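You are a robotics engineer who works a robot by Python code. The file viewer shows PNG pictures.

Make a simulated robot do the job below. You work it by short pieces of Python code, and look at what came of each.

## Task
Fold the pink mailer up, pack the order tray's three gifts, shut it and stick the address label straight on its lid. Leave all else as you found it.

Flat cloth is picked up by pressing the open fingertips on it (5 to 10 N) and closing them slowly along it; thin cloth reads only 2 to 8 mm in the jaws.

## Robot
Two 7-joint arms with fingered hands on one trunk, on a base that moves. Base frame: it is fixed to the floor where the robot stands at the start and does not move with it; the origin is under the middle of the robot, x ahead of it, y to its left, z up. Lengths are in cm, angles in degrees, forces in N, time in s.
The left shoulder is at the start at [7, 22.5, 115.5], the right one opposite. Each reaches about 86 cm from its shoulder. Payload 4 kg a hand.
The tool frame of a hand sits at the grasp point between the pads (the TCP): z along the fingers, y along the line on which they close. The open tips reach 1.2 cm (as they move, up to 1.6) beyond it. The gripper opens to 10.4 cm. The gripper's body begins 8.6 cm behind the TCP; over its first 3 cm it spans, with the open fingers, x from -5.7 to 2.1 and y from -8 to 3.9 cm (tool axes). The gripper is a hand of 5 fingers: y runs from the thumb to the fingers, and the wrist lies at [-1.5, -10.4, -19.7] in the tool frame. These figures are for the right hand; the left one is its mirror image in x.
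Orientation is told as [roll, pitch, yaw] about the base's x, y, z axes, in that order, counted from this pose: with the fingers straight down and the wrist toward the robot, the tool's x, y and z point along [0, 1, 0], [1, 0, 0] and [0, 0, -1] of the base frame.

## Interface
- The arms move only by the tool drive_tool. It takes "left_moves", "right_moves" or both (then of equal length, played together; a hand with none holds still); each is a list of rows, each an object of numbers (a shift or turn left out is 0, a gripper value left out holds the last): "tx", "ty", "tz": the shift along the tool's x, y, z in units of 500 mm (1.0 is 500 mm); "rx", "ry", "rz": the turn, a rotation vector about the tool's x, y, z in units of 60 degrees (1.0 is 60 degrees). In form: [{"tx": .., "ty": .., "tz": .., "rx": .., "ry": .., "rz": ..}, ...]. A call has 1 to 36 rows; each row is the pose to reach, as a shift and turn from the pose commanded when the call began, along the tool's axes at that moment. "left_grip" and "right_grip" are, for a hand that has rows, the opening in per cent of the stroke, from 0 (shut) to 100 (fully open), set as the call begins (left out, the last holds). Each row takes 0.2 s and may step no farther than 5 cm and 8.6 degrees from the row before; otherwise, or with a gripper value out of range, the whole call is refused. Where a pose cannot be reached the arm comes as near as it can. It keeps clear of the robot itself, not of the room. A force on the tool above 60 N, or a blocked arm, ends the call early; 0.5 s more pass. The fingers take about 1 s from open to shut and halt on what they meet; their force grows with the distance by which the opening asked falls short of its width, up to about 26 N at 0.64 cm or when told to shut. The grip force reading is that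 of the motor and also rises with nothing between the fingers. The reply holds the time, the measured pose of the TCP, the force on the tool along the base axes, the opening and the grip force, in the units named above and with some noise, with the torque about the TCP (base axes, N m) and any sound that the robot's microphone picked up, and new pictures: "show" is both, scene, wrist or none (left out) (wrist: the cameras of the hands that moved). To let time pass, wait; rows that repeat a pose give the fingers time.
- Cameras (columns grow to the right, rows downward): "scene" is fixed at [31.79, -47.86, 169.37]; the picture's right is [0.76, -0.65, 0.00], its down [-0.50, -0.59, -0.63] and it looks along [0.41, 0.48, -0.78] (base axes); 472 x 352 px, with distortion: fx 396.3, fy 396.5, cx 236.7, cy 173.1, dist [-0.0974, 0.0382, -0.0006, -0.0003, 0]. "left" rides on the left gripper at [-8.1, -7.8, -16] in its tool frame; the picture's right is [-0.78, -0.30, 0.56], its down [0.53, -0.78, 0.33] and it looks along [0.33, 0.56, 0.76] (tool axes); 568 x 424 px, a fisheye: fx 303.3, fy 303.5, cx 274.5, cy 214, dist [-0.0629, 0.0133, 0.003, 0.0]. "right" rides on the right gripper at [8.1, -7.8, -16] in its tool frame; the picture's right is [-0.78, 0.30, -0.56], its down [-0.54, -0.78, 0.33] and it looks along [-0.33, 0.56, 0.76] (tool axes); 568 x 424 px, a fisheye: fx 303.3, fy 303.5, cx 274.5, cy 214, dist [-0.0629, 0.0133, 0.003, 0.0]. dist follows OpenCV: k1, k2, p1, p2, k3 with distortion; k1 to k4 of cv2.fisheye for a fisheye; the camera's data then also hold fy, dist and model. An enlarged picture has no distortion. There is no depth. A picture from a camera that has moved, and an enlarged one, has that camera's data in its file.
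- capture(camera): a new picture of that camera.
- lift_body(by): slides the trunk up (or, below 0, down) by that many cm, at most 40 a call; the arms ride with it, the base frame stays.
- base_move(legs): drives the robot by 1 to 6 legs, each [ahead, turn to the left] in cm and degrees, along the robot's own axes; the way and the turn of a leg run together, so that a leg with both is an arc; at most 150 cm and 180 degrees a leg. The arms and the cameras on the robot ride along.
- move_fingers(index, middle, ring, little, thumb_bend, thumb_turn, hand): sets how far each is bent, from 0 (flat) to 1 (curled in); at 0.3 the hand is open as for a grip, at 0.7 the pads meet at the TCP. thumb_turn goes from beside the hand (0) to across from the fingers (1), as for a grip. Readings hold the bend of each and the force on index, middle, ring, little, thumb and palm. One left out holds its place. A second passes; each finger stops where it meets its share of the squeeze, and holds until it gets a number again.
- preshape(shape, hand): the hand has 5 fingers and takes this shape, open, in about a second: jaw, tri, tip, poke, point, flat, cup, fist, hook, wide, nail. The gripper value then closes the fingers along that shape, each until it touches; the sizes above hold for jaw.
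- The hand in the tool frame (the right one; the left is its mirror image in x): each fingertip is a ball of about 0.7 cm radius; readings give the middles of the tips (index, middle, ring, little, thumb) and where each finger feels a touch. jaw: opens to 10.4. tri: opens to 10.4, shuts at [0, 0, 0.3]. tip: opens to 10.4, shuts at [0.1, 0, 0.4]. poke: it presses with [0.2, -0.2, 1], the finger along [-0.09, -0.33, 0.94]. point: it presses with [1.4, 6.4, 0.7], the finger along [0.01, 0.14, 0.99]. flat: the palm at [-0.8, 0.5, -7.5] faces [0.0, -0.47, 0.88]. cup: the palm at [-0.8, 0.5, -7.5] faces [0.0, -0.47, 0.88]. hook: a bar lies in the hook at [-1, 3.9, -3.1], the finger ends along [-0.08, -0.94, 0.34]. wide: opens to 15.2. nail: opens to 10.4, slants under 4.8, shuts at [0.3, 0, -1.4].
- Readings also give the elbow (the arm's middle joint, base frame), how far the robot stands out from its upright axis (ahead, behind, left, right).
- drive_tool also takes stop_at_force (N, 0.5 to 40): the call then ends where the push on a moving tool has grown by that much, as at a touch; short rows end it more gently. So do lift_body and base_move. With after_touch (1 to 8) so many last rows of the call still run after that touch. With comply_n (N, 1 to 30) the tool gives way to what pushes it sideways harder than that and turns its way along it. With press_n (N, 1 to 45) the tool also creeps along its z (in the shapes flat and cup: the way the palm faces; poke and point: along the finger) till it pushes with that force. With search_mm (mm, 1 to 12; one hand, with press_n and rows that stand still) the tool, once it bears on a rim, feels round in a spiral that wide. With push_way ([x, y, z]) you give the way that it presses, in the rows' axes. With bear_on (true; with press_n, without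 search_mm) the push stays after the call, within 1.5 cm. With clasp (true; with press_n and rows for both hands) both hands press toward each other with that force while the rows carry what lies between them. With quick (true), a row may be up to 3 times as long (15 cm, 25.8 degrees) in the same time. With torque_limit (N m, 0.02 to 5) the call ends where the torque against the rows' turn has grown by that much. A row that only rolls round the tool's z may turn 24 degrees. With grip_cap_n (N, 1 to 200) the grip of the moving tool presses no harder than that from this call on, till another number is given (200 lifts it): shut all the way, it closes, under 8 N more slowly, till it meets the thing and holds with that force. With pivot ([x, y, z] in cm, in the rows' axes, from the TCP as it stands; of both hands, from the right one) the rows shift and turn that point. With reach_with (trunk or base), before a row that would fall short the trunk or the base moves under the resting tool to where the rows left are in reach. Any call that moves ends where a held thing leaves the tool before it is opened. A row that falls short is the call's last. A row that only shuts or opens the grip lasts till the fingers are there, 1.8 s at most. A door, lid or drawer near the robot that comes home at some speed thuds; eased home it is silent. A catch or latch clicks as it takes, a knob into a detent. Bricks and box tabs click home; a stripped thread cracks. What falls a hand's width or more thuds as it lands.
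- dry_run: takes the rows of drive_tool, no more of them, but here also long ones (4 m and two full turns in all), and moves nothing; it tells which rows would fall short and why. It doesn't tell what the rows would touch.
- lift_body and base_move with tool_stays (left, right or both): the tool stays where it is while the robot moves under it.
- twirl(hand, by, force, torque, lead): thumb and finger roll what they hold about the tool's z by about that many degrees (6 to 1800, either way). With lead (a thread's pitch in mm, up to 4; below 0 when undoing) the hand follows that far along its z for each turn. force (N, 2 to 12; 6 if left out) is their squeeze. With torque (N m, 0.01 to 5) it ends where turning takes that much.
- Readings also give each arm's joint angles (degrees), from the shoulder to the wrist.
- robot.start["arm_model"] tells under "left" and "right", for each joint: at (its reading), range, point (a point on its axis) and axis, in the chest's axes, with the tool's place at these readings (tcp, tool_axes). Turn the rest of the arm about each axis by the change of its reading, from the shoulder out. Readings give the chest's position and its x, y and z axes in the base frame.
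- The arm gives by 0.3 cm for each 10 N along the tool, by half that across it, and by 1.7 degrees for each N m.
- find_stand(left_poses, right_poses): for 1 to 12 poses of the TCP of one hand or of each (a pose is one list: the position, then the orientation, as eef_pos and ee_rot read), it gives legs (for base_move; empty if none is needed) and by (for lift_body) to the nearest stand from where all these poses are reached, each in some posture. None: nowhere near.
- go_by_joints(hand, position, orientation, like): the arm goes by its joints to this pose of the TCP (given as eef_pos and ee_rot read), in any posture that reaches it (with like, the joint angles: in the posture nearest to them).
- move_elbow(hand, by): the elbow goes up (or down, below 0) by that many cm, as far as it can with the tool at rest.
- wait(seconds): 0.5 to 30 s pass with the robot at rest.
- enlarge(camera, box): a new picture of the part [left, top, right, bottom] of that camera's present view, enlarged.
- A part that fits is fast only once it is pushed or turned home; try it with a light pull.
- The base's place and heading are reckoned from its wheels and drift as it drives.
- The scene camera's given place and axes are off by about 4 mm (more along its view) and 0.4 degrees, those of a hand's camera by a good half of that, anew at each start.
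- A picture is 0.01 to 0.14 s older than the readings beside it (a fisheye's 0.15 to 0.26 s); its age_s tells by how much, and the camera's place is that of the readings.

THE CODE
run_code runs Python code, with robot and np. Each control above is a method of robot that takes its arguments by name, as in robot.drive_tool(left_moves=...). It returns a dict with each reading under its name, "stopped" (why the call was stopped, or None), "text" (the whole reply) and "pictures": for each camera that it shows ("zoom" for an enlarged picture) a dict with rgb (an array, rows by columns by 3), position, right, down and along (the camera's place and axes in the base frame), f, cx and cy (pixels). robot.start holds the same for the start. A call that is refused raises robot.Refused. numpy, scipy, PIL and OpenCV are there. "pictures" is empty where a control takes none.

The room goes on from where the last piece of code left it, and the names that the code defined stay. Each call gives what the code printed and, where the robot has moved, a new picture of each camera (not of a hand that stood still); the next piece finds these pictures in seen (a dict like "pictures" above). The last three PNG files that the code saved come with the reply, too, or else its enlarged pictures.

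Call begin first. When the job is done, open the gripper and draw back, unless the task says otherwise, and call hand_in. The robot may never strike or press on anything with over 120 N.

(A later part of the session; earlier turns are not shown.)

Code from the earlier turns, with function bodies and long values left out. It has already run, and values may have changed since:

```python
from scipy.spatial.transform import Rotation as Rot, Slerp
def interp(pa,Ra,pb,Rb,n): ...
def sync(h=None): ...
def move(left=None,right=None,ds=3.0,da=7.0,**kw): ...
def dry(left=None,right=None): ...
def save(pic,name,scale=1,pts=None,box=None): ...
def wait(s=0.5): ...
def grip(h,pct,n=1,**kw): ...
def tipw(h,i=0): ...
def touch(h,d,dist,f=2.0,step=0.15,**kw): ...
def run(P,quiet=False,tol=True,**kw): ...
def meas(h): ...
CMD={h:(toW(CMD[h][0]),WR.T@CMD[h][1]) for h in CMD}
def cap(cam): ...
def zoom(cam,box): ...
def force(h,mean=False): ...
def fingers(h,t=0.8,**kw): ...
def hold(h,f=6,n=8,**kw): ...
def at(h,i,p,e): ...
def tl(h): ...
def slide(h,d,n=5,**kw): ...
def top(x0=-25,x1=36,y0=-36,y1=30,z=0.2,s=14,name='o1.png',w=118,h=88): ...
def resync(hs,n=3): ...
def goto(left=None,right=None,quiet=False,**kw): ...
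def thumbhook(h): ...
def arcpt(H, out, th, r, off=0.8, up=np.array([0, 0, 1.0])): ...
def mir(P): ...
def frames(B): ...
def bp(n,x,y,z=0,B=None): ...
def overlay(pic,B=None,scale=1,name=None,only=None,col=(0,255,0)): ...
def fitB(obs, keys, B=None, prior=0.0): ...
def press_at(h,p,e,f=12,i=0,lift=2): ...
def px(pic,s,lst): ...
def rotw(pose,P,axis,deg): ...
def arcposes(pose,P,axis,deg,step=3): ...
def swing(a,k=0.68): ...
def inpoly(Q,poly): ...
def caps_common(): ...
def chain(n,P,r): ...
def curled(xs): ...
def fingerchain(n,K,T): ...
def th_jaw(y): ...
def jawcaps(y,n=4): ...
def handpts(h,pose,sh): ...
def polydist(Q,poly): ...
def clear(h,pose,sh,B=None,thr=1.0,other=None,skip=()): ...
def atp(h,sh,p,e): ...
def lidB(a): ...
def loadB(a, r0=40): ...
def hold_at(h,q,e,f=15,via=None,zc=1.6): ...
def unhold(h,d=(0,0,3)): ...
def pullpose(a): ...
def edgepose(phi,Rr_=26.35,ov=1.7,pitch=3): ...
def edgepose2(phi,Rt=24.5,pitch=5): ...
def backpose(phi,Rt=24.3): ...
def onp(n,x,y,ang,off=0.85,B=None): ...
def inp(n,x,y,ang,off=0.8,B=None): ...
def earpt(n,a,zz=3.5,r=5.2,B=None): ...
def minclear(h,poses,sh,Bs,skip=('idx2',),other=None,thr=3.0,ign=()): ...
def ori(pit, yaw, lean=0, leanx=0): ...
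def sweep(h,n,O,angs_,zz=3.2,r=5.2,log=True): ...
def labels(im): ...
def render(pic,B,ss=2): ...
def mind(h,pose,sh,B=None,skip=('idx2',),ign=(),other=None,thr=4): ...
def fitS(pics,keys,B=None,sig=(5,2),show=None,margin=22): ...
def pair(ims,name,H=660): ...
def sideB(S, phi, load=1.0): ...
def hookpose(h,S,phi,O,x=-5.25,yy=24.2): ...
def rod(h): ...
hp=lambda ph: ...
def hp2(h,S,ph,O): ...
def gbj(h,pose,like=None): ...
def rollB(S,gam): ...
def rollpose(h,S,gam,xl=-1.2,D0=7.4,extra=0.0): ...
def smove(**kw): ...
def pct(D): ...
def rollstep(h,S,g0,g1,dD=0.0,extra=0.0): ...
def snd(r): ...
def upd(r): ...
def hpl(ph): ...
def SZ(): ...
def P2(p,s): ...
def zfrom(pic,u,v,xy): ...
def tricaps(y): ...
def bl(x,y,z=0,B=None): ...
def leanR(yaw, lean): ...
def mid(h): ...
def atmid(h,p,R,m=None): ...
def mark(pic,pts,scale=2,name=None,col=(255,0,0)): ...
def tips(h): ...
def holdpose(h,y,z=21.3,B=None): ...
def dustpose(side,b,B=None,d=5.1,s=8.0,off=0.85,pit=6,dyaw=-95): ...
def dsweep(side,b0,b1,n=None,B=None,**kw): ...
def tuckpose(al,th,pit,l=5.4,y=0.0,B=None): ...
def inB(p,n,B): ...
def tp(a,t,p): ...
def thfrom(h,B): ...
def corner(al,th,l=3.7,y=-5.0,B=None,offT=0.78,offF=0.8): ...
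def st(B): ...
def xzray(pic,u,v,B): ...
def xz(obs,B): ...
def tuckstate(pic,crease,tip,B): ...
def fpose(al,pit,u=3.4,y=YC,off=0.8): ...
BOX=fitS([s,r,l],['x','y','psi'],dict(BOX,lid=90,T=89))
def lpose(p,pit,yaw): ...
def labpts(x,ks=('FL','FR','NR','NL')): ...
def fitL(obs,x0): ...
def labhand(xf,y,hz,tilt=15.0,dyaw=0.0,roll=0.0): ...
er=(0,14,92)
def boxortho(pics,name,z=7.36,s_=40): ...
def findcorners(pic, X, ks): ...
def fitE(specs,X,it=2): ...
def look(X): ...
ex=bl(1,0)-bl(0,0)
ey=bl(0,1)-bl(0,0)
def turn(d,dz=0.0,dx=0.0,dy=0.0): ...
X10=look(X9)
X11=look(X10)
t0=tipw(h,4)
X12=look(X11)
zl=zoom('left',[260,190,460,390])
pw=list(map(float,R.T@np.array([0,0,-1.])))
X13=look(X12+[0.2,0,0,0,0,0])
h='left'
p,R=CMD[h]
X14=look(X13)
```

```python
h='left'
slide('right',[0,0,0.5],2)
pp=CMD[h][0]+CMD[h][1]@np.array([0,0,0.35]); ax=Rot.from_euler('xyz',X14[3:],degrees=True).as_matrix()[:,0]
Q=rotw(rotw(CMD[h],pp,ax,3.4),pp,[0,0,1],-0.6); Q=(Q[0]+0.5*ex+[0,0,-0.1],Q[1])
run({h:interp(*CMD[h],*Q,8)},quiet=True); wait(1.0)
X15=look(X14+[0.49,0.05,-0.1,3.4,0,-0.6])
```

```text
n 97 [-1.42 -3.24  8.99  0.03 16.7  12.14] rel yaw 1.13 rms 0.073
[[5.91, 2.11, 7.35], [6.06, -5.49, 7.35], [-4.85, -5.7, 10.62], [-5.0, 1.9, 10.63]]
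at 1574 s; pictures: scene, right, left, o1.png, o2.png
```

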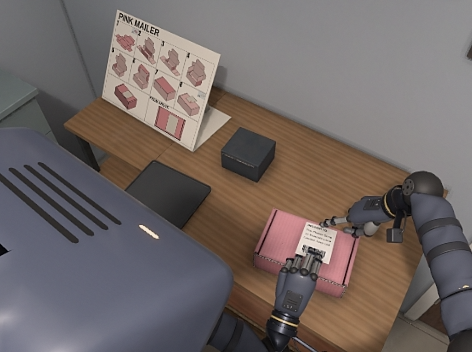

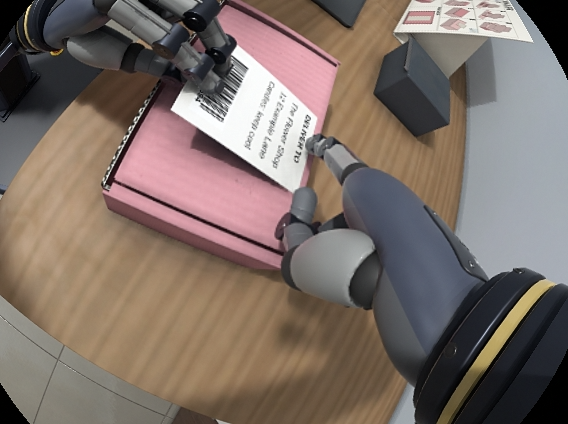

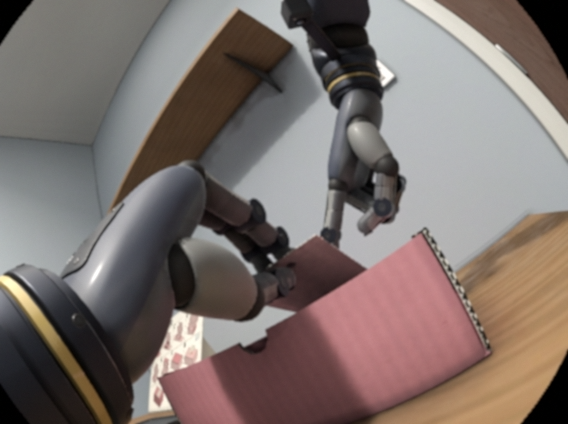

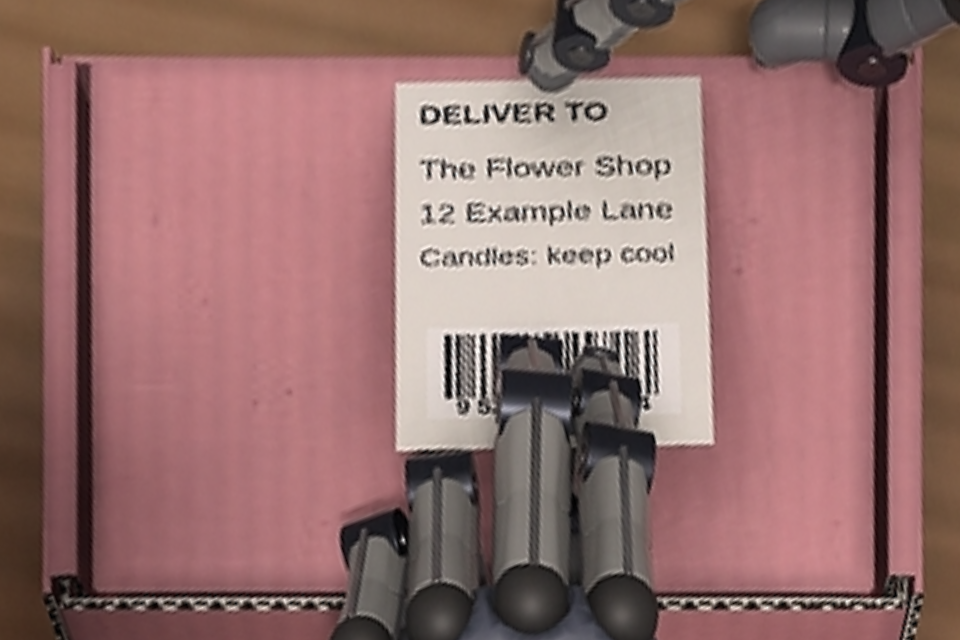

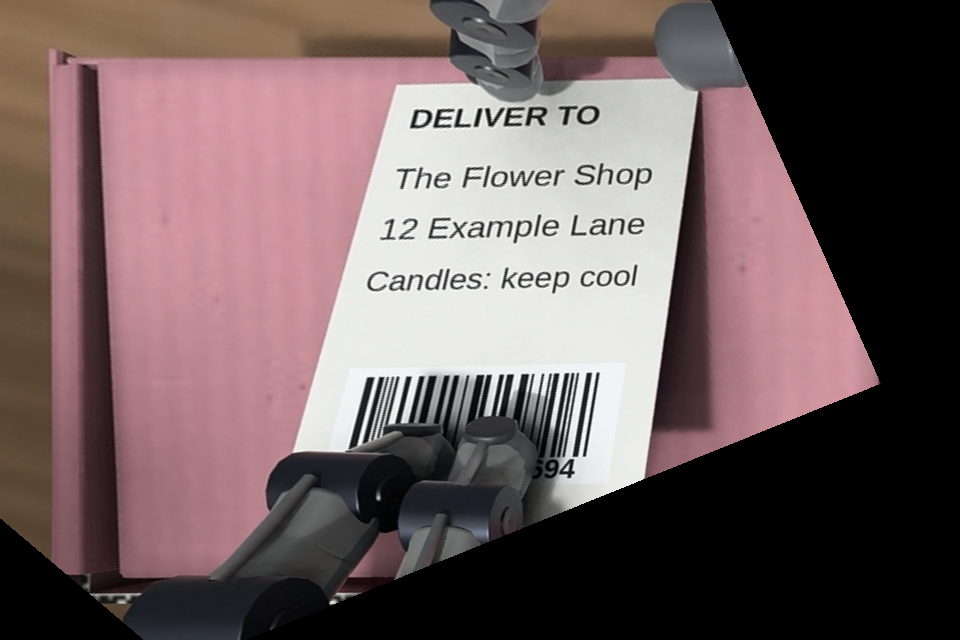

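```python
resync(['right'],2)
qr=bl(4.85,-1.85,8.45)
move(right=[at('right',0,qr+[0,0,0.7],er)],quiet=True); wait(.5)
d=qr-tipw('right',0); slide('right',[d[0],d[1],0],2); wait(.5); print(np.round(inB(tipw('right',0),'base',BOX),2))
r=touch('right',[0,0,-1],1.2,f=1.5,step=0.08,quiet=True); wait(.5); print(r['stopped'],np.round(inB(tipw('right',0),'base',BOX),2))
hold('right',3.5,n=8,quiet=True,push_way=list(map(float,CMD['right'][1].T@np.array([0,0,-1.])))); wait(1.5); print(tl('right'),tl('left'))
X16=look(X15)
```

```text
[ 4.92 -1.78  9.3 ]
  >> stopped in row 13 (right hand): the force on the tool changed by as much as was asked; the commanded pose now lies on the row's line, as far along as the tool got
stopped in row 13 (right hand): the force on the tool changed by as much as was asked; the commanded pose now lies on the row's line, as far along as the tool got [ 4.91 -2.    8.26]
right: F [-0.   1.2  2.6] ff [5.8, 0.1, 0.0, 0.1, 0.0, 0.0] touch [[2.76, -2.3, 7.93], None, None, None, None] left: F [ 0.1 -0.2  0.1] ff [2.0, 3.8, 0.1, 0.0, 6.3, 0.0] touch [[-5.14, -4.99, 10.29], [-5.61, -3.3, 10.28], None, None, [-5.45, -4.26, 10.22]]
n 97 [-1.35 -3.26  8.92  1.64 16.53 11.56] rel yaw 0.54 rms 0.058
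[[6.05, 2.03, 7.4], [6.06, -5.57, 7.19], [-4.87, -5.67, 10.44], [-4.88, 1.92, 10.64]]
at 1584 s; pictures: scene, right, o1.png, o2.png
```

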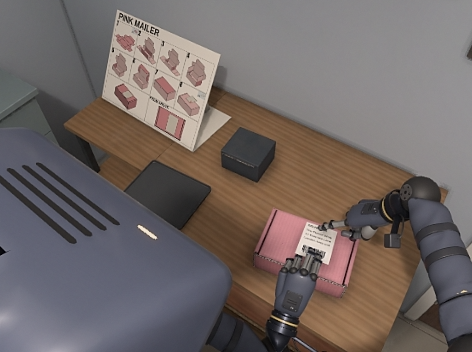

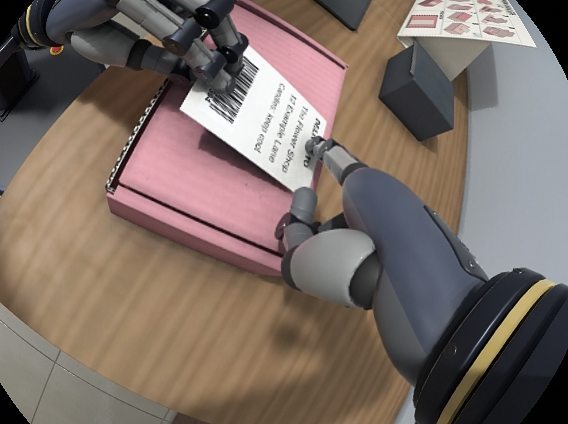

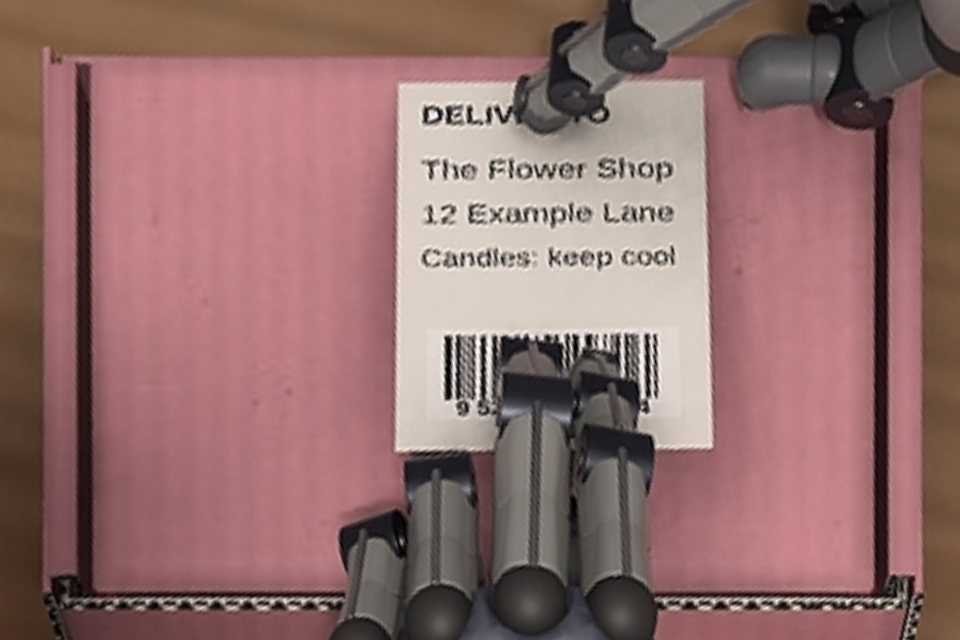

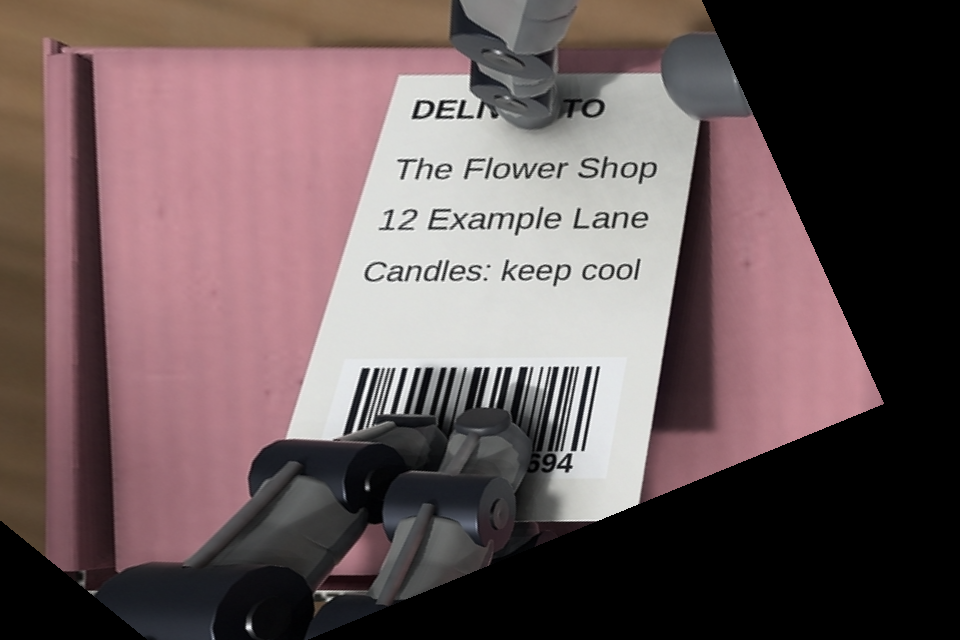

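```python
h='left'
p,R=CMD[h]; print(np.round(inB(tipw(h,4),'base',BOX)+[0,0,.1],2))
run({h:[(p+np.array([0,0,0.35])*k/3,R) for k in (0,1,2,3,3,3)]},quiet=True,left_grip=8); wait(.5)
t0=inB(tipw(h,4),'base',BOX)+[0,0,.1]; print(np.round(t0,2),tl(h),tl('right'))
p,R=CMD[h]
W_=[(p+ex*(x-t0[0])+[0,0,z-t0[2]],R) for x,z in ((-4.9,9.6),(-5.5,9.15),(-6.1,8.75),(-7.3,8.7))]
r=move(left=W_,ds=0.12,stop_at_force=3,quiet=True); wait(1.0); print(r['stopped'],tl(h),tl('right'))
s=zoom('scene',[250,195,370,300]); zr=zoom('right',[150,10,380,240]); zl=zoom('left',[260,190,460,390])
boxortho([s],'o1.png'); save(zr,'r.png',2); save(zl,'l.png',2)
```

```text
[-3.78 -1.91  9.8 ]
[-3.86 -1.95  9.67] left: F [-0.4  0.1 -0.4] ff [0.1, 0.0, 0.1, 0.0, 0.4, 0.0] touch [None, None, None, None, [-5.57, -4.16, 10.29]] right: F [0.2 0.7 4.1] ff [3.2, 0.0, 0.0, 0.0, 0.0, 0.0] touch [[2.61, -2.29, 7.68], None, None, None, None]
None left: F [-0.2  0.   0.1] ff [0.0, 0.0, 0.1, 0.1, 0.0, 0.0] touch [None, None, None, None, None] right: F [-0.3  2.2  5.1] ff [7.7, 0.0, 0.0, 0.1, 0.0, 0.0] touch [[2.9, -2.0, 7.47], None, None, None, None]
at 1595 s; pictures: scene, right, left, o1.png, r.png, l.png
```

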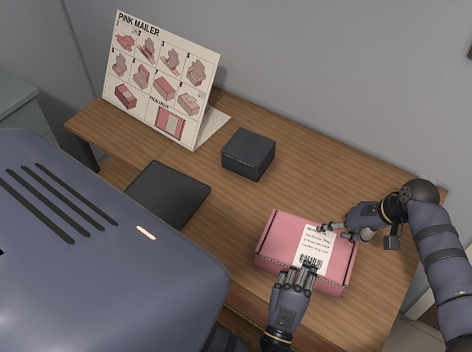

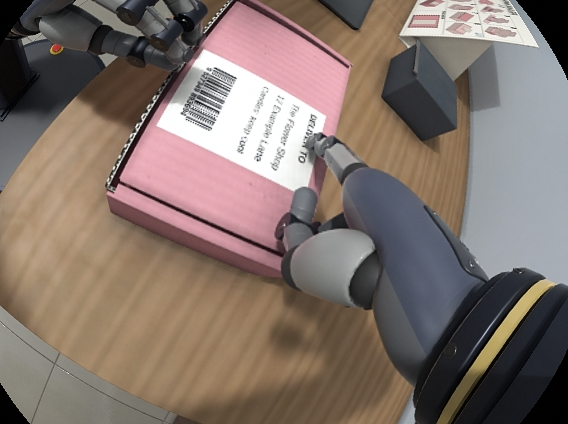

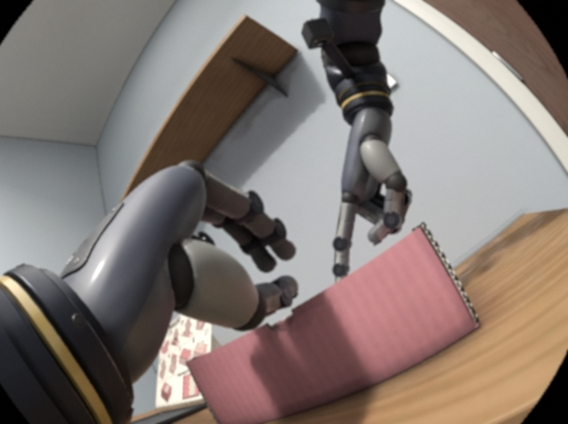

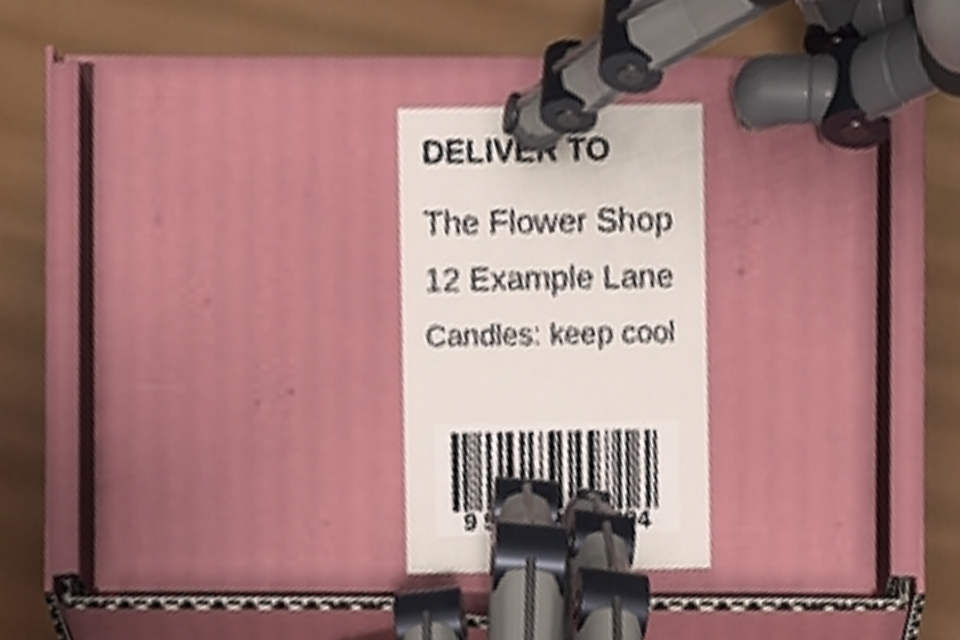

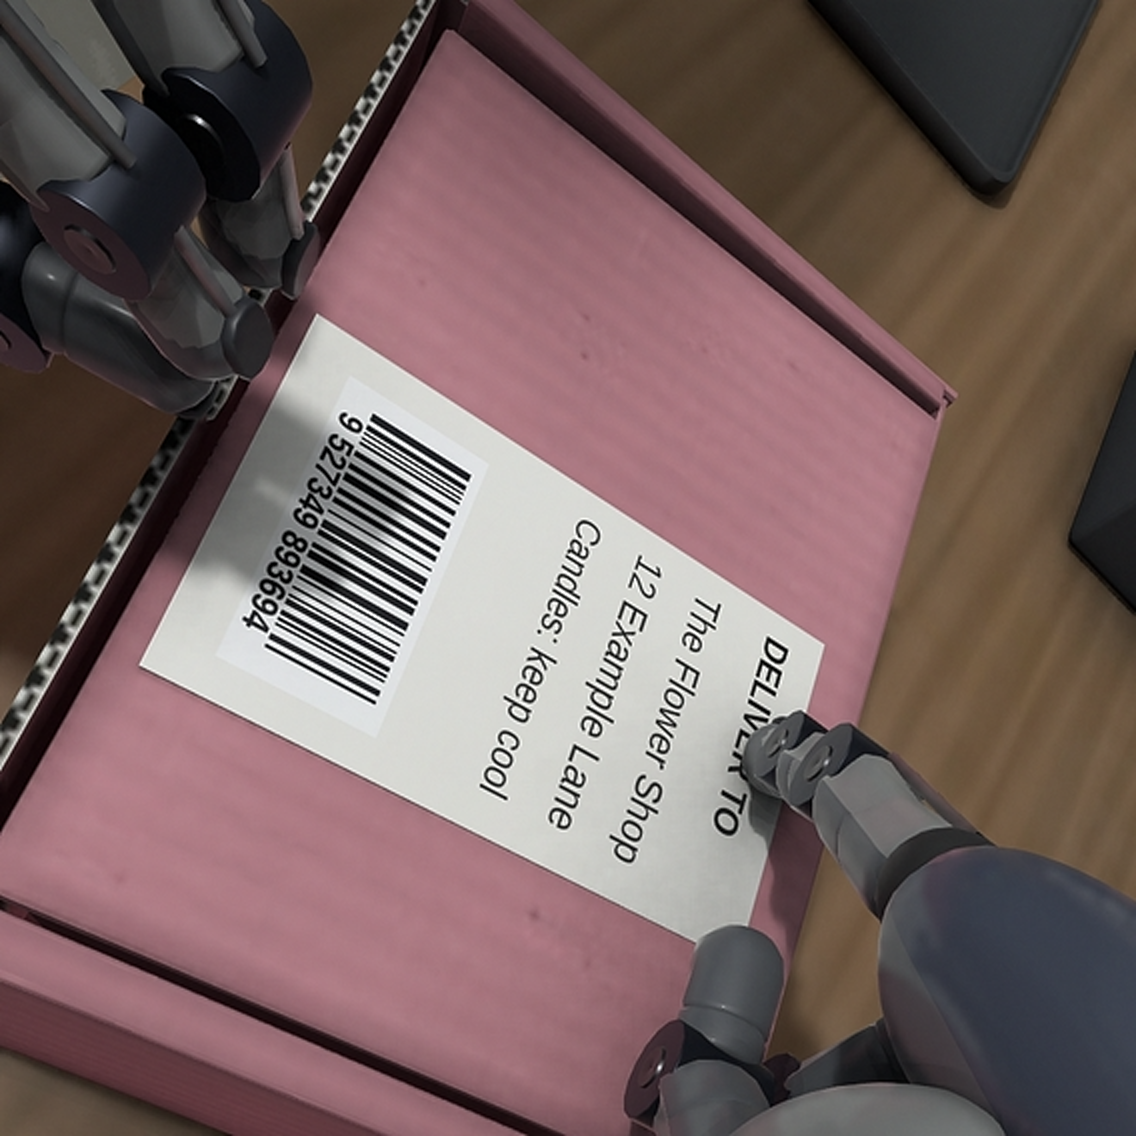

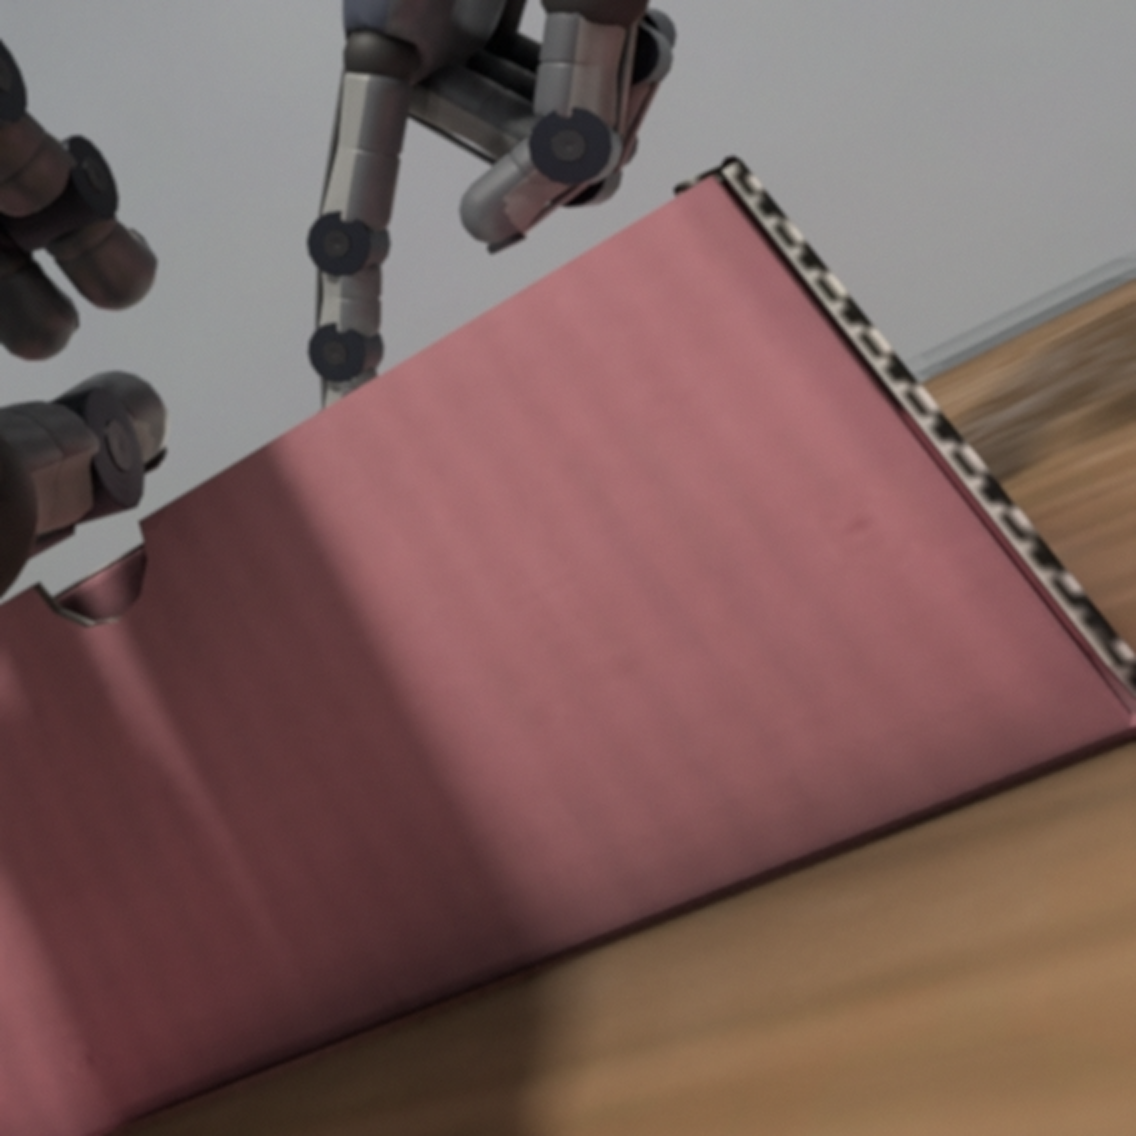

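```python
import inspect
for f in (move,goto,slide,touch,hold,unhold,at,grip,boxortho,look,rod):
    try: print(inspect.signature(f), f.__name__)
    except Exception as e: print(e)
print(BOX)
print(meas('left') if False else '')
print(CMD['left'],CMD['right'])
z=zoom('scene',[250,195,370,300])
save(z,'z.png') if False else None
```

```text
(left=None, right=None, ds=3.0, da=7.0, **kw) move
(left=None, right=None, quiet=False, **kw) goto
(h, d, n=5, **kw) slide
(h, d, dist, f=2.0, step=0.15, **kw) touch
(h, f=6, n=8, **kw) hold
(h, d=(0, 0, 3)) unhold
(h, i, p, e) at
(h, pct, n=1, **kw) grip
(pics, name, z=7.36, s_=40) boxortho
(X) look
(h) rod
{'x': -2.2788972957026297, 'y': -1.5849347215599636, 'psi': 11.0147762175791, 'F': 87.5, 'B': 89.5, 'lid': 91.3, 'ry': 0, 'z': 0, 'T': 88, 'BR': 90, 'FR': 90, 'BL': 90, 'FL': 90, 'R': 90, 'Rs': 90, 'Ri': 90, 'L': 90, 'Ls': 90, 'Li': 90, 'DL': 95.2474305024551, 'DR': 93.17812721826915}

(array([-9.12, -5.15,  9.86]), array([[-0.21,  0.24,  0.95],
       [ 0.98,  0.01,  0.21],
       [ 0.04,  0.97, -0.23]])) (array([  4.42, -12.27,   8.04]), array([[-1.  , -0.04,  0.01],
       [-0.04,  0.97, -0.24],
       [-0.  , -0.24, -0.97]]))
at 1595 s; pictures: 1977_zoom.png
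```

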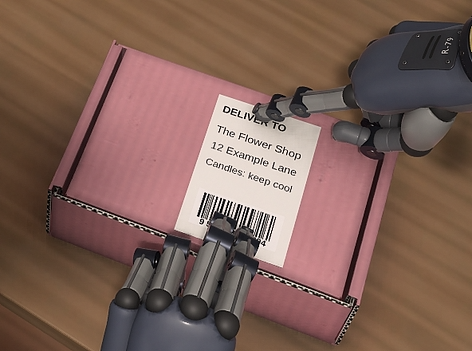

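```python
print(ex,ey)
print([np.round(inB(tipw('left',i),'base',BOX),2) for i in range(5)])
r=slide('left',-ex*2.5+np.array([0,0,0.8]),n=5)
print([np.round(inB(tipw('left',i),'base',BOX),2) for i in range(5)])
r=slide('left',-ex*2.0+np.array([0,0,6.0]),n=6)
print([np.round(inB(tipw('left',i),'base',BOX),2) for i in range(5)])
print(r['text'] if isinstance(r,dict) else r)
z=zoom('scene',[250,195,370,300])
```

```text
[0.98 0.19 0.  ] [-0.19  0.98  0.  ]
[array([-6.7 , -2.6 , 10.59]), array([-6.79, -0.93, 10.68]), array([-13.01,   0.62,  10.38]), array([-13.6 ,   1.76,  10.35]), array([-7.33, -1.74,  8.4 ])]
[array([-9.36, -2.82, 11.45]), array([-9.44, -1.15, 11.54]), array([-15.66,   0.4 ,  11.24]), array([-16.26,   1.54,  11.21]), array([-9.99, -1.96,  9.26])]
[array([-11.15,  -2.87,  17.4 ]), array([-11.23,  -1.21,  17.49]), array([-17.45,   0.35,  17.19]), array([-18.04,   1.49,  17.16]), array([-11.78,  -2.01,  15.21])]
time_s: 1599.4
left_eef_pos: [62.94, -31.31, 96.57]
left_ee_rot: [11.0, -76.6, 17.1]
left_force: [0.0, -0.6, 0.5]
left_torque: [0.01, -0.01, -0.02]
left_gripper_width: 0.94
left_grasp_force: 0.1
left_shape: tri
left_bend: [0.67, 0.67, 0.95, 0.96, 0.66, 1.0]
left_finger forces: [0.0, 0.0, 0.0, 0.1, 0.0, 0.0]
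left_fingertips: [[-0.81, 1.09, 0.41], [0.86, 1.09, 0.35], [2.49, -0.68, -5.6], [3.64, -0.89, -6.14], [-0.04, -1.22, 0.32]]
left_joint angles: [18.8, 0.1, -89.6, 84.8, -94.5, -96.9, 89.6]
left_elbow: [31.15, -11.3, 95.24]
right_eef_pos: [81.82, -32.57, 87.54]
right_ee_rot: [-0.1, 13.8, 108.0]
right_force: [-0.6, -0.4, 1.2]
right_still pressing with: 3.5
right_torque: [0.15, 0.04, 0.01]
right_gripper_width: 4.8
right_grasp_force: 0.8
right_shape: fingers
right_bend: [0.0, 1.0, 1.0, 1.0, 1.0, 0.93]
right_finger forces: [1.4, 0.0, 0.0, 0.1, 0.0, 0.0]
right_fingertips: [[1.14, 9.84, -2.88], [-1.03, -0.69, -5.73], [-2.59, -0.97, -6.27], [-3.64, -1.04, -6.61], [1.12, 3.72, -3.4]]
right_touch: [[1.2, 10.13, -2.32], -, -, -, -]
right_joint angles: [57.8, 28.4, -63.5, 66.8, 80.4, -74.9, -59.5]
right_elbow: [64.51, -60.47, 111.77]
left joints allow a turn about the tool's z of: [210.0, -20.0]
trunk travel left (down, up): [-76.2, 17.8]
robot x, y, heading: [21.27, -36.98, 18.9]
stands out: [64.9, 27.0, 30.8, 44.6]
chest position: [21.28, -36.61, 126.74]
chest axes: [[0.9442, 0.3292, -0.0001], [-0.3292, 0.9442, 0.0004], [0.0002, -0.0003, 1.0]]
at 1599 s; pictures: scene, right, left, 1980_zoom.png
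```

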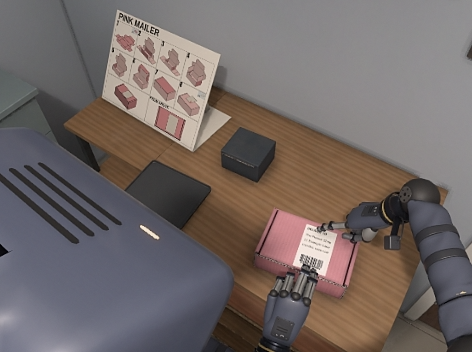

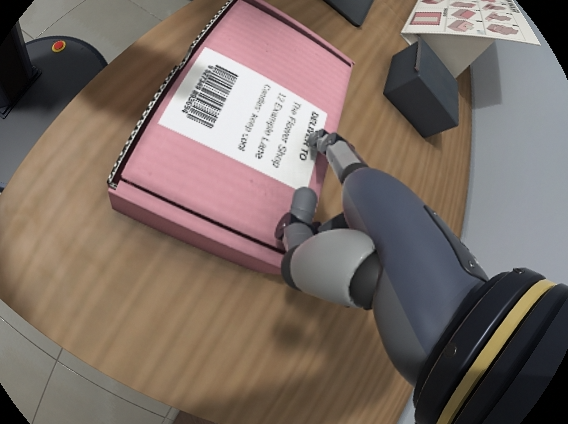

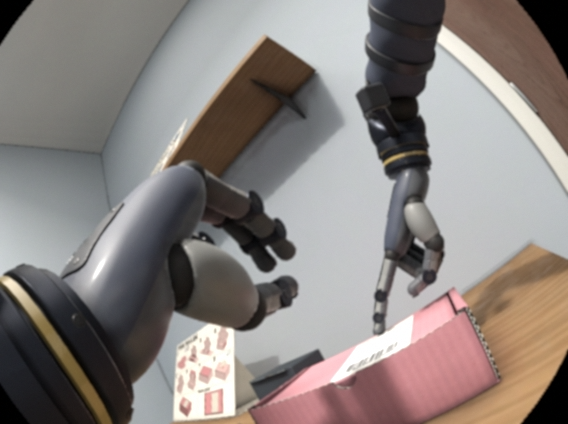

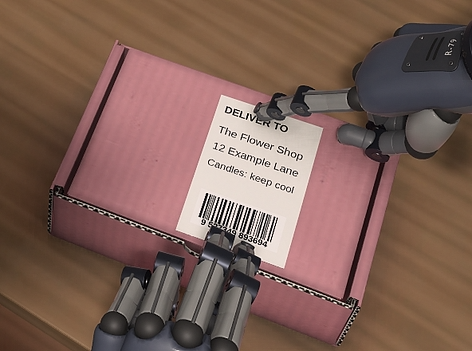

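```python
p,R=CMD['left']
print(p)
r=move(left=[(p+np.array([0,3,7.0]),R)],quiet=True)
print(CMD['left'][0])
try:
    print(dry(left=[((-10,18,24),(0,-30,-15)),((-10,18,22),(0,5,-40))]))
except Exception as e: print('E',e)
```

```text
[-13.53  -6.01  16.66]
[-13.53  -3.01  23.66]
every row is in reach
left fingertips at the last pose, as now bent (base frame): [[60.3, -8.5, 101.6], [61.0, -6.9, 101.6], [60.5, -5.0, 107.6], [60.8, -3.9, 108.4], [58.5, -6.8, 101.9]]
{'stopped': None, 'text': 'every row is in reach\nleft fingertips at the last pose, as now bent (base frame): [[60.3, -8.5, 101.6], [61.0, -6.9, 101.6], [60.5, -5.0, 107.6], [60.8, -3.9, 108.4], [58.5, -6.8, 101.9]]', 'every row is in reach': '', 'left fingertips at the last pose, as now bent (base frame)': [[60.3, -8.5, 101.6], [61.0, -6.9, 101.6], [60.5, -5.0, 107.6], [60.8, -3.9, 108.4], [58.5, -6.8, 101.9]], 'pictures': {}}
at 1600 s; pictures: scene, left
```

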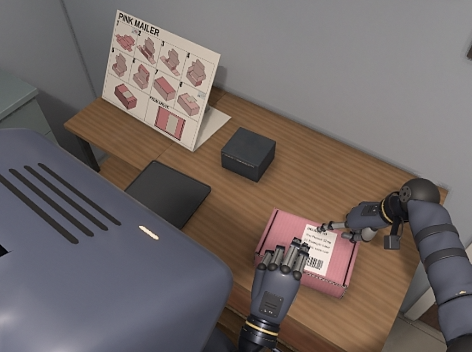

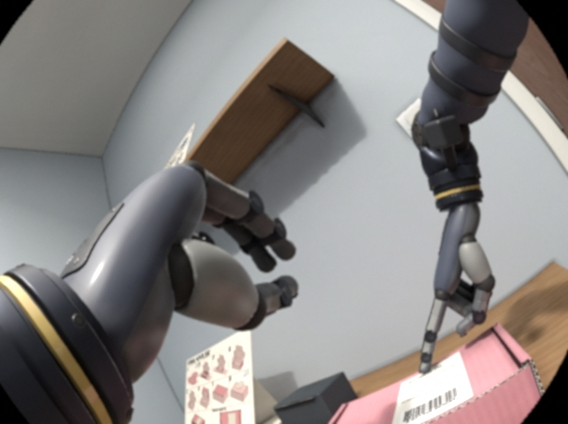

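```python
r=move(left=[((-10,18,24),(0,-30,-15)),((-10,18,22),(0,5,-40))],quiet=True)
print(r.get('stopped'), CMD['left'][0], r['left_joint angles'])
z=zoom('scene',[250,195,370,300])
boxortho([z],'o.png')
print(force('right'))
```

```text
>> left hand out of reach, approached as far as the arm can: row 7 (row 7: joint 4 at its end (1 is at the shoulder); short by 1.6 cm and 4.0 degrees)
t=1602.4
 left: pos [-10.64  13.97  23.99] rpy [  2.9 -39.2 -12. ] F [-0.   0.6  0.3] w 0.94 ff [0.0, 0.0, 0.0, 0.0, 0.1, 0.0] idx [-9.7  12.96 24.33] thumb [-11.37  14.1   22.97] q [30.1, 50.8, -66.5, 143.7, -23.5, -71.6, 70.7]
 right: pos [  4.36 -12.04   7.67] rpy [-0.2 13.4 92.3] F [-0.3  1.6  4.9] w 4.49 ff [5.2, 0.0, 0.0, 0.0, 0.0, 0.1] idx [ 2.82 -2.15  7.77] thumb [ 3.05 -7.68 10.11] q [57.7, 28.3, -63.2, 66.6, 80.8, -74.7, -59.9]
Traceback (most recent call last):
  File "code183", line 1, in <module>
    r=move(left=[((-10,18,24),(0,-30,-15)),((-10,18,22),(0,5,-40))],quiet=True)
  File "code4", line 34, in move
    return run(plan(left,right,ds,da),**kw)
  File "code15", line 21, in run
    brief(r); raise Short(str(r['stopped']))
              ^^^^^^^^^^^^^^^^^^^^^^^^^^^^^^
Short: None
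at 1602 s; pictures: scene, left
```

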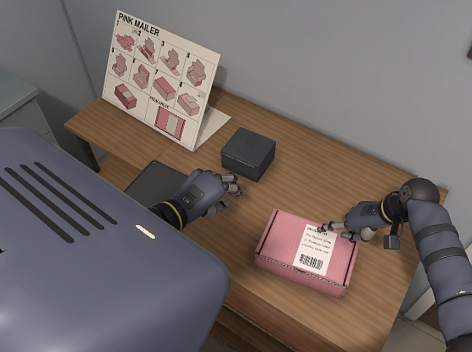

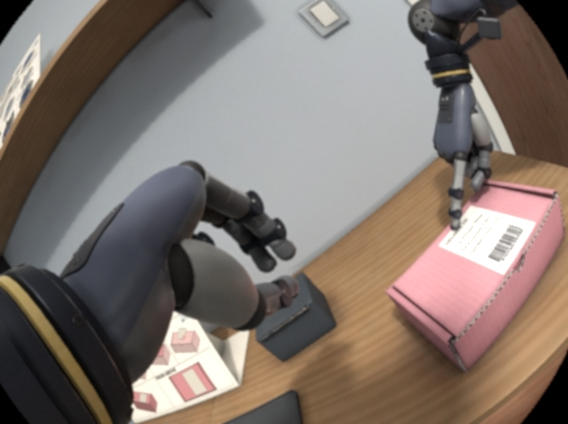

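```python
try: resync('left')
except Exception as e:
    print('E',e); 
print(CMD['left'][0])
z=zoom('scene',[250,195,370,300])
boxortho([z],'o.png')
z2=zoom('scene',[135,90,205,150])
from PIL import Image
Image.fromarray(z2['rgb']).resize((944,704),Image.LANCZOS).save('card.png')
print(force('right'))
```

```text
E 'l_eef_pos'
[-10.64  13.97  23.99]
[-0.52  2.54  3.9 ]
at 1603 s; pictures: scene, o.png, card.png
```

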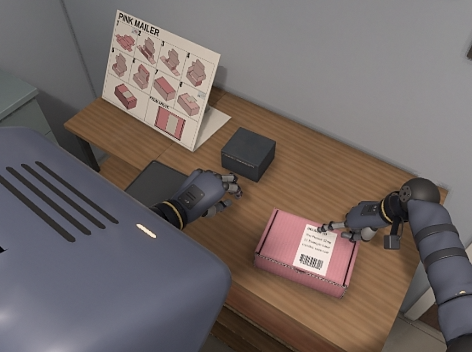

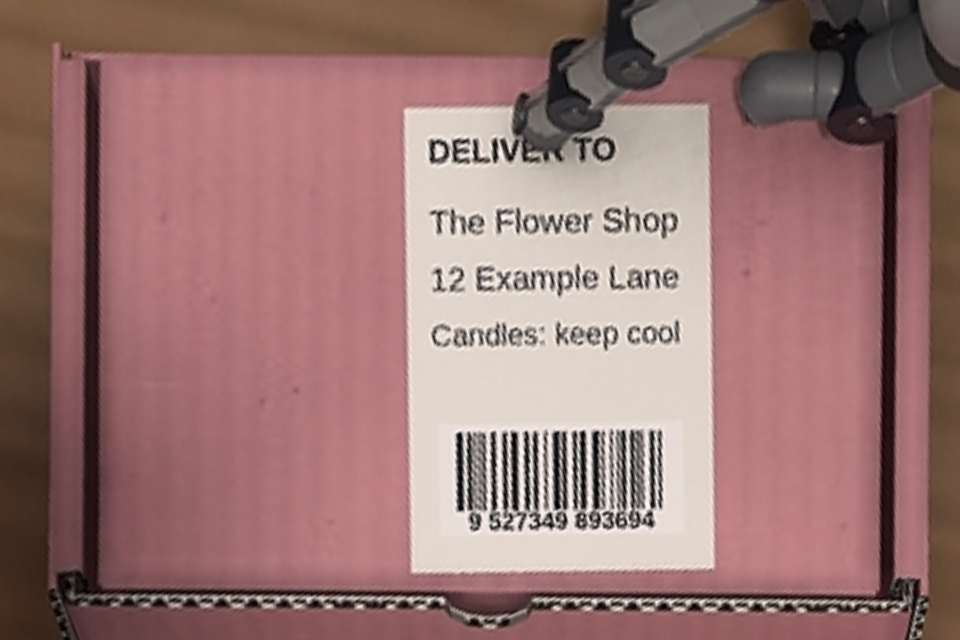

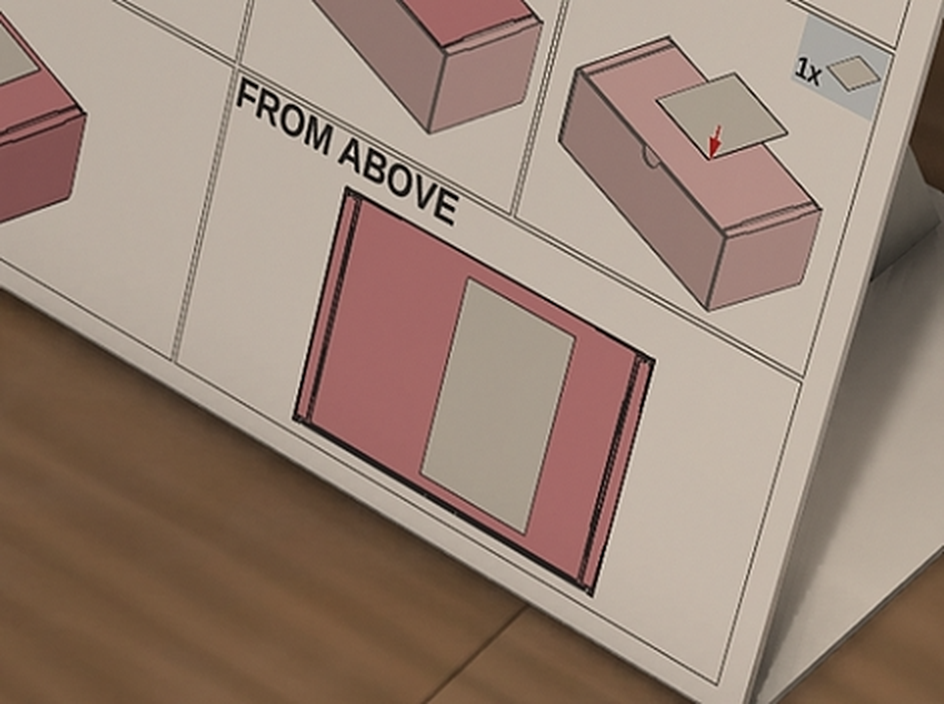

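```python
unhold('right',(0,0,1.5))
z=zoom('scene',[250,195,370,300]); boxortho([z],'o0.png')
er=(0,14,92)
def press(x,y,F=6,n=6,zs=9.0):
    move(right=[at('right',0,bl(x,y,zs),er)],quiet=True)
    r=touch('right',[0,0,-1],1.6,f=1.5,step=0.1,quiet=True)
    t0=inB(tipw('right',0),'base',BOX)
    r=hold('right',F,n=n,quiet=True,push_way=list(map(float,CMD['right'][1].T@np.array([0,0,-1.]))))
    t1=inB(tipw('right',0),'base',BOX)
    print('press',x,y,'touch',np.round(t0,2),'pressed',np.round(t1,2),'F',np.round(force('right'),1),'ff',r.get('right_finger forces'),[ (k,v) for k,v in r.items() if 'sound' in k or 'hear' in k], r.get('stopped'))
    return r
r=press(-0.3,-1.9,F=6)
print(r['text'])
z=zoom('scene',[250,195,370,300]); boxortho([z],'o1.png')
```

```text
>> stopped in row 16 (right hand): the force on the tool changed by as much as was asked; the commanded pose now lies on the row's line, as far along as the tool got
press -0.3 -1.9 touch [ 0.01 -1.73  7.84] pressed [-0.01 -1.2   7.65] F [ 0.5 -1.   2.5] ff [1.7, 0.1, 0.0, 0.0, 0.0, 0.1] [] None
time_s: 1611.9
left_eef_pos: [60.36, -11.54, 104.01]
left_ee_rot: [3.0, -39.3, 3.9]
left_force: [-1.1, 0.2, 0.0]
left_mean force: [0.1, -0.15, 0.14]
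left_torque: [-0.02, 0.03, 0.0]
left_gripper_width: 0.94
left_grasp_force: 0.0
left_shape: tri
left_bend: [0.67, 0.67, 0.95, 0.96, 0.66, 1.0]
left_finger forces: [0.0, 0.0, 0.0, 0.0, 0.1, 0.1]
left_fingertips: [[-0.81, 1.09, 0.41], [0.86, 1.09, 0.35], [2.49, -0.68, -5.6], [3.64, -0.89, -6.14], [-0.04, -1.22, 0.32]]
left_joint angles: [30.0, 50.7, -66.5, 143.7, -23.6, -71.7, 70.7]
left_elbow: [23.72, 13.67, 107.75]
right_eef_pos: [77.46, -34.89, 87.13]
right_ee_rot: [0.1, 13.2, 108.0]
right_force: [0.7, -0.8, 2.5]
right_mean force: [0.41, -0.59, 3.87]
right_still pressing with: 6
right_torque: [0.11, 0.08, -0.02]
right_gripper_width: 4.92
right_grasp_force: 1.2
right_shape: fingers
right_bend: [0.0, 1.0, 1.0, 1.0, 1.0, 0.93]
right_finger forces: [1.7, 0.1, 0.0, 0.0, 0.0, 0.1]
right_fingertips: [[1.18, 10.13, -3.01], [-1.03, -0.69, -5.73], [-2.59, -0.97, -6.27], [-3.64, -1.04, -6.61], [1.12, 3.72, -3.4]]
right_touch: [[1.16, 10.2, -2.5], -, -, -, -]
right_joint angles: [52.5, 35.7, -62.6, 81.1, 79.1, -73.7, -53.3]
right_elbow: [62.54, -65.06, 110.4]
right joints allow a turn about the tool's z of: [170.0, -130.0]
trunk travel left (down, up): [-76.3, 17.7]
robot x, y, heading: [21.27, -36.98, 18.9]
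stands out: [60.2, 27.0, 54.2, 48.3]
chest position: [21.26, -36.72, 126.86]
chest axes: [[0.9442, 0.3294, -0.0001], [-0.3294, 0.9442, 0.0002], [0.0001, -0.0001, 1.0]]
at 1612 s; pictures: scene, right, o0.png, o1.png
```

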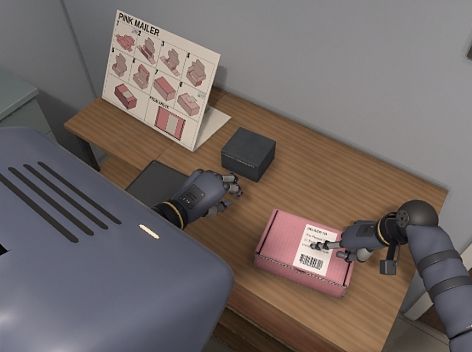

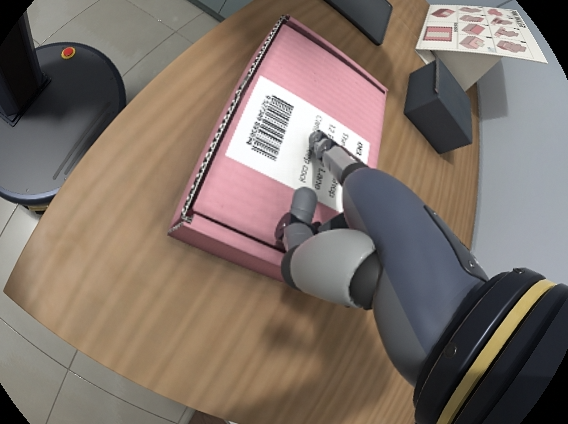

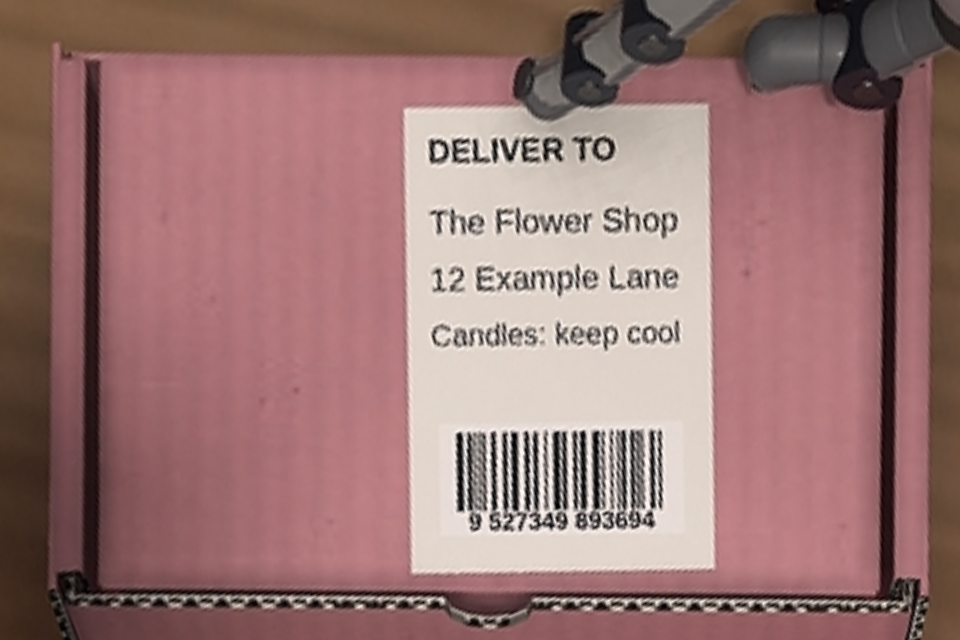

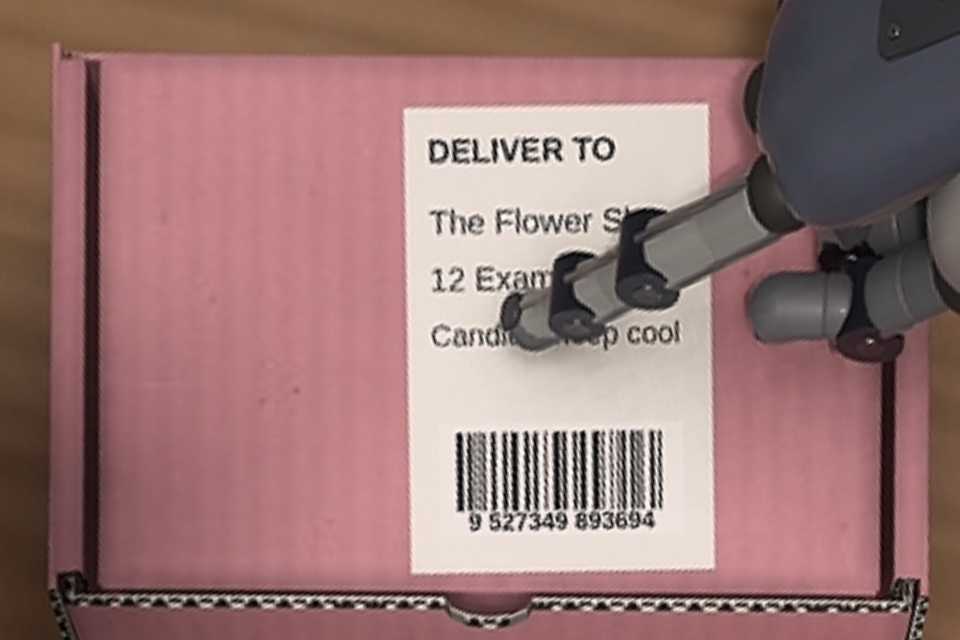

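```python
def pw(): return list(map(float,CMD['right'][1].T@np.array([0,0,-1.])))
r=hold('right',8,n=10,quiet=True,push_way=pw())
print(np.round(inB(tipw('right',0),'base',BOX),2),r['right_mean force'],r['right_finger forces'])
z=zoom('scene',[250,195,370,300]); boxortho([z],'o1.png')
unhold('right',(0,0,1.8))
def press(x,y,F=7,n=12,zs=8.8):
    move(right=[at('right',0,bl(x,y-0.4,zs),er)],quiet=True)
    r=touch('right',[0,0,-1],1.6,f=1.5,step=0.1,quiet=True)
    t0=inB(tipw('right',0),'base',BOX)
    r=hold('right',F,n=n,quiet=True,push_way=pw())
    t1=inB(tipw('right',0),'base',BOX)
    print('press',x,y,'touch',np.round(t0,2),'pressed',np.round(t1,2),'F',r['right_mean force'],r['right_force'],'ff',r.get('right_finger forces'),[ (k,v) for k,v in r.items() if 'sound' in k or 'hear' in k], r.get('stopped'))
    return r
r=press(-4.5,-1.9)
z=zoom('scene',[250,195,370,300]); boxortho([z],'o2.png')
unhold('right',(0,0,1.8))
```

```text
[-0.31 -0.82  7.54] [-0.86, 0.85, 6.53] [8.3, 0.1, 0.1, 0.0, 0.0, 0.0]
  >> stopped in row 16 (right hand): the force on the tool changed by as much as was asked; the commanded pose now lies on the row's line, as far along as the tool got
press -4.5 -1.9 touch [-4.45 -2.14  7.52] pressed [-4.34 -2.06  7.37] F [0.24, -0.17, 5.77] [0.9, -0.9, 4.1] ff [4.9, 0.0, 0.0, 0.1, 0.0, 0.0] [] None
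at 1627 s; pictures: scene, right, o1.png, o2.png
```

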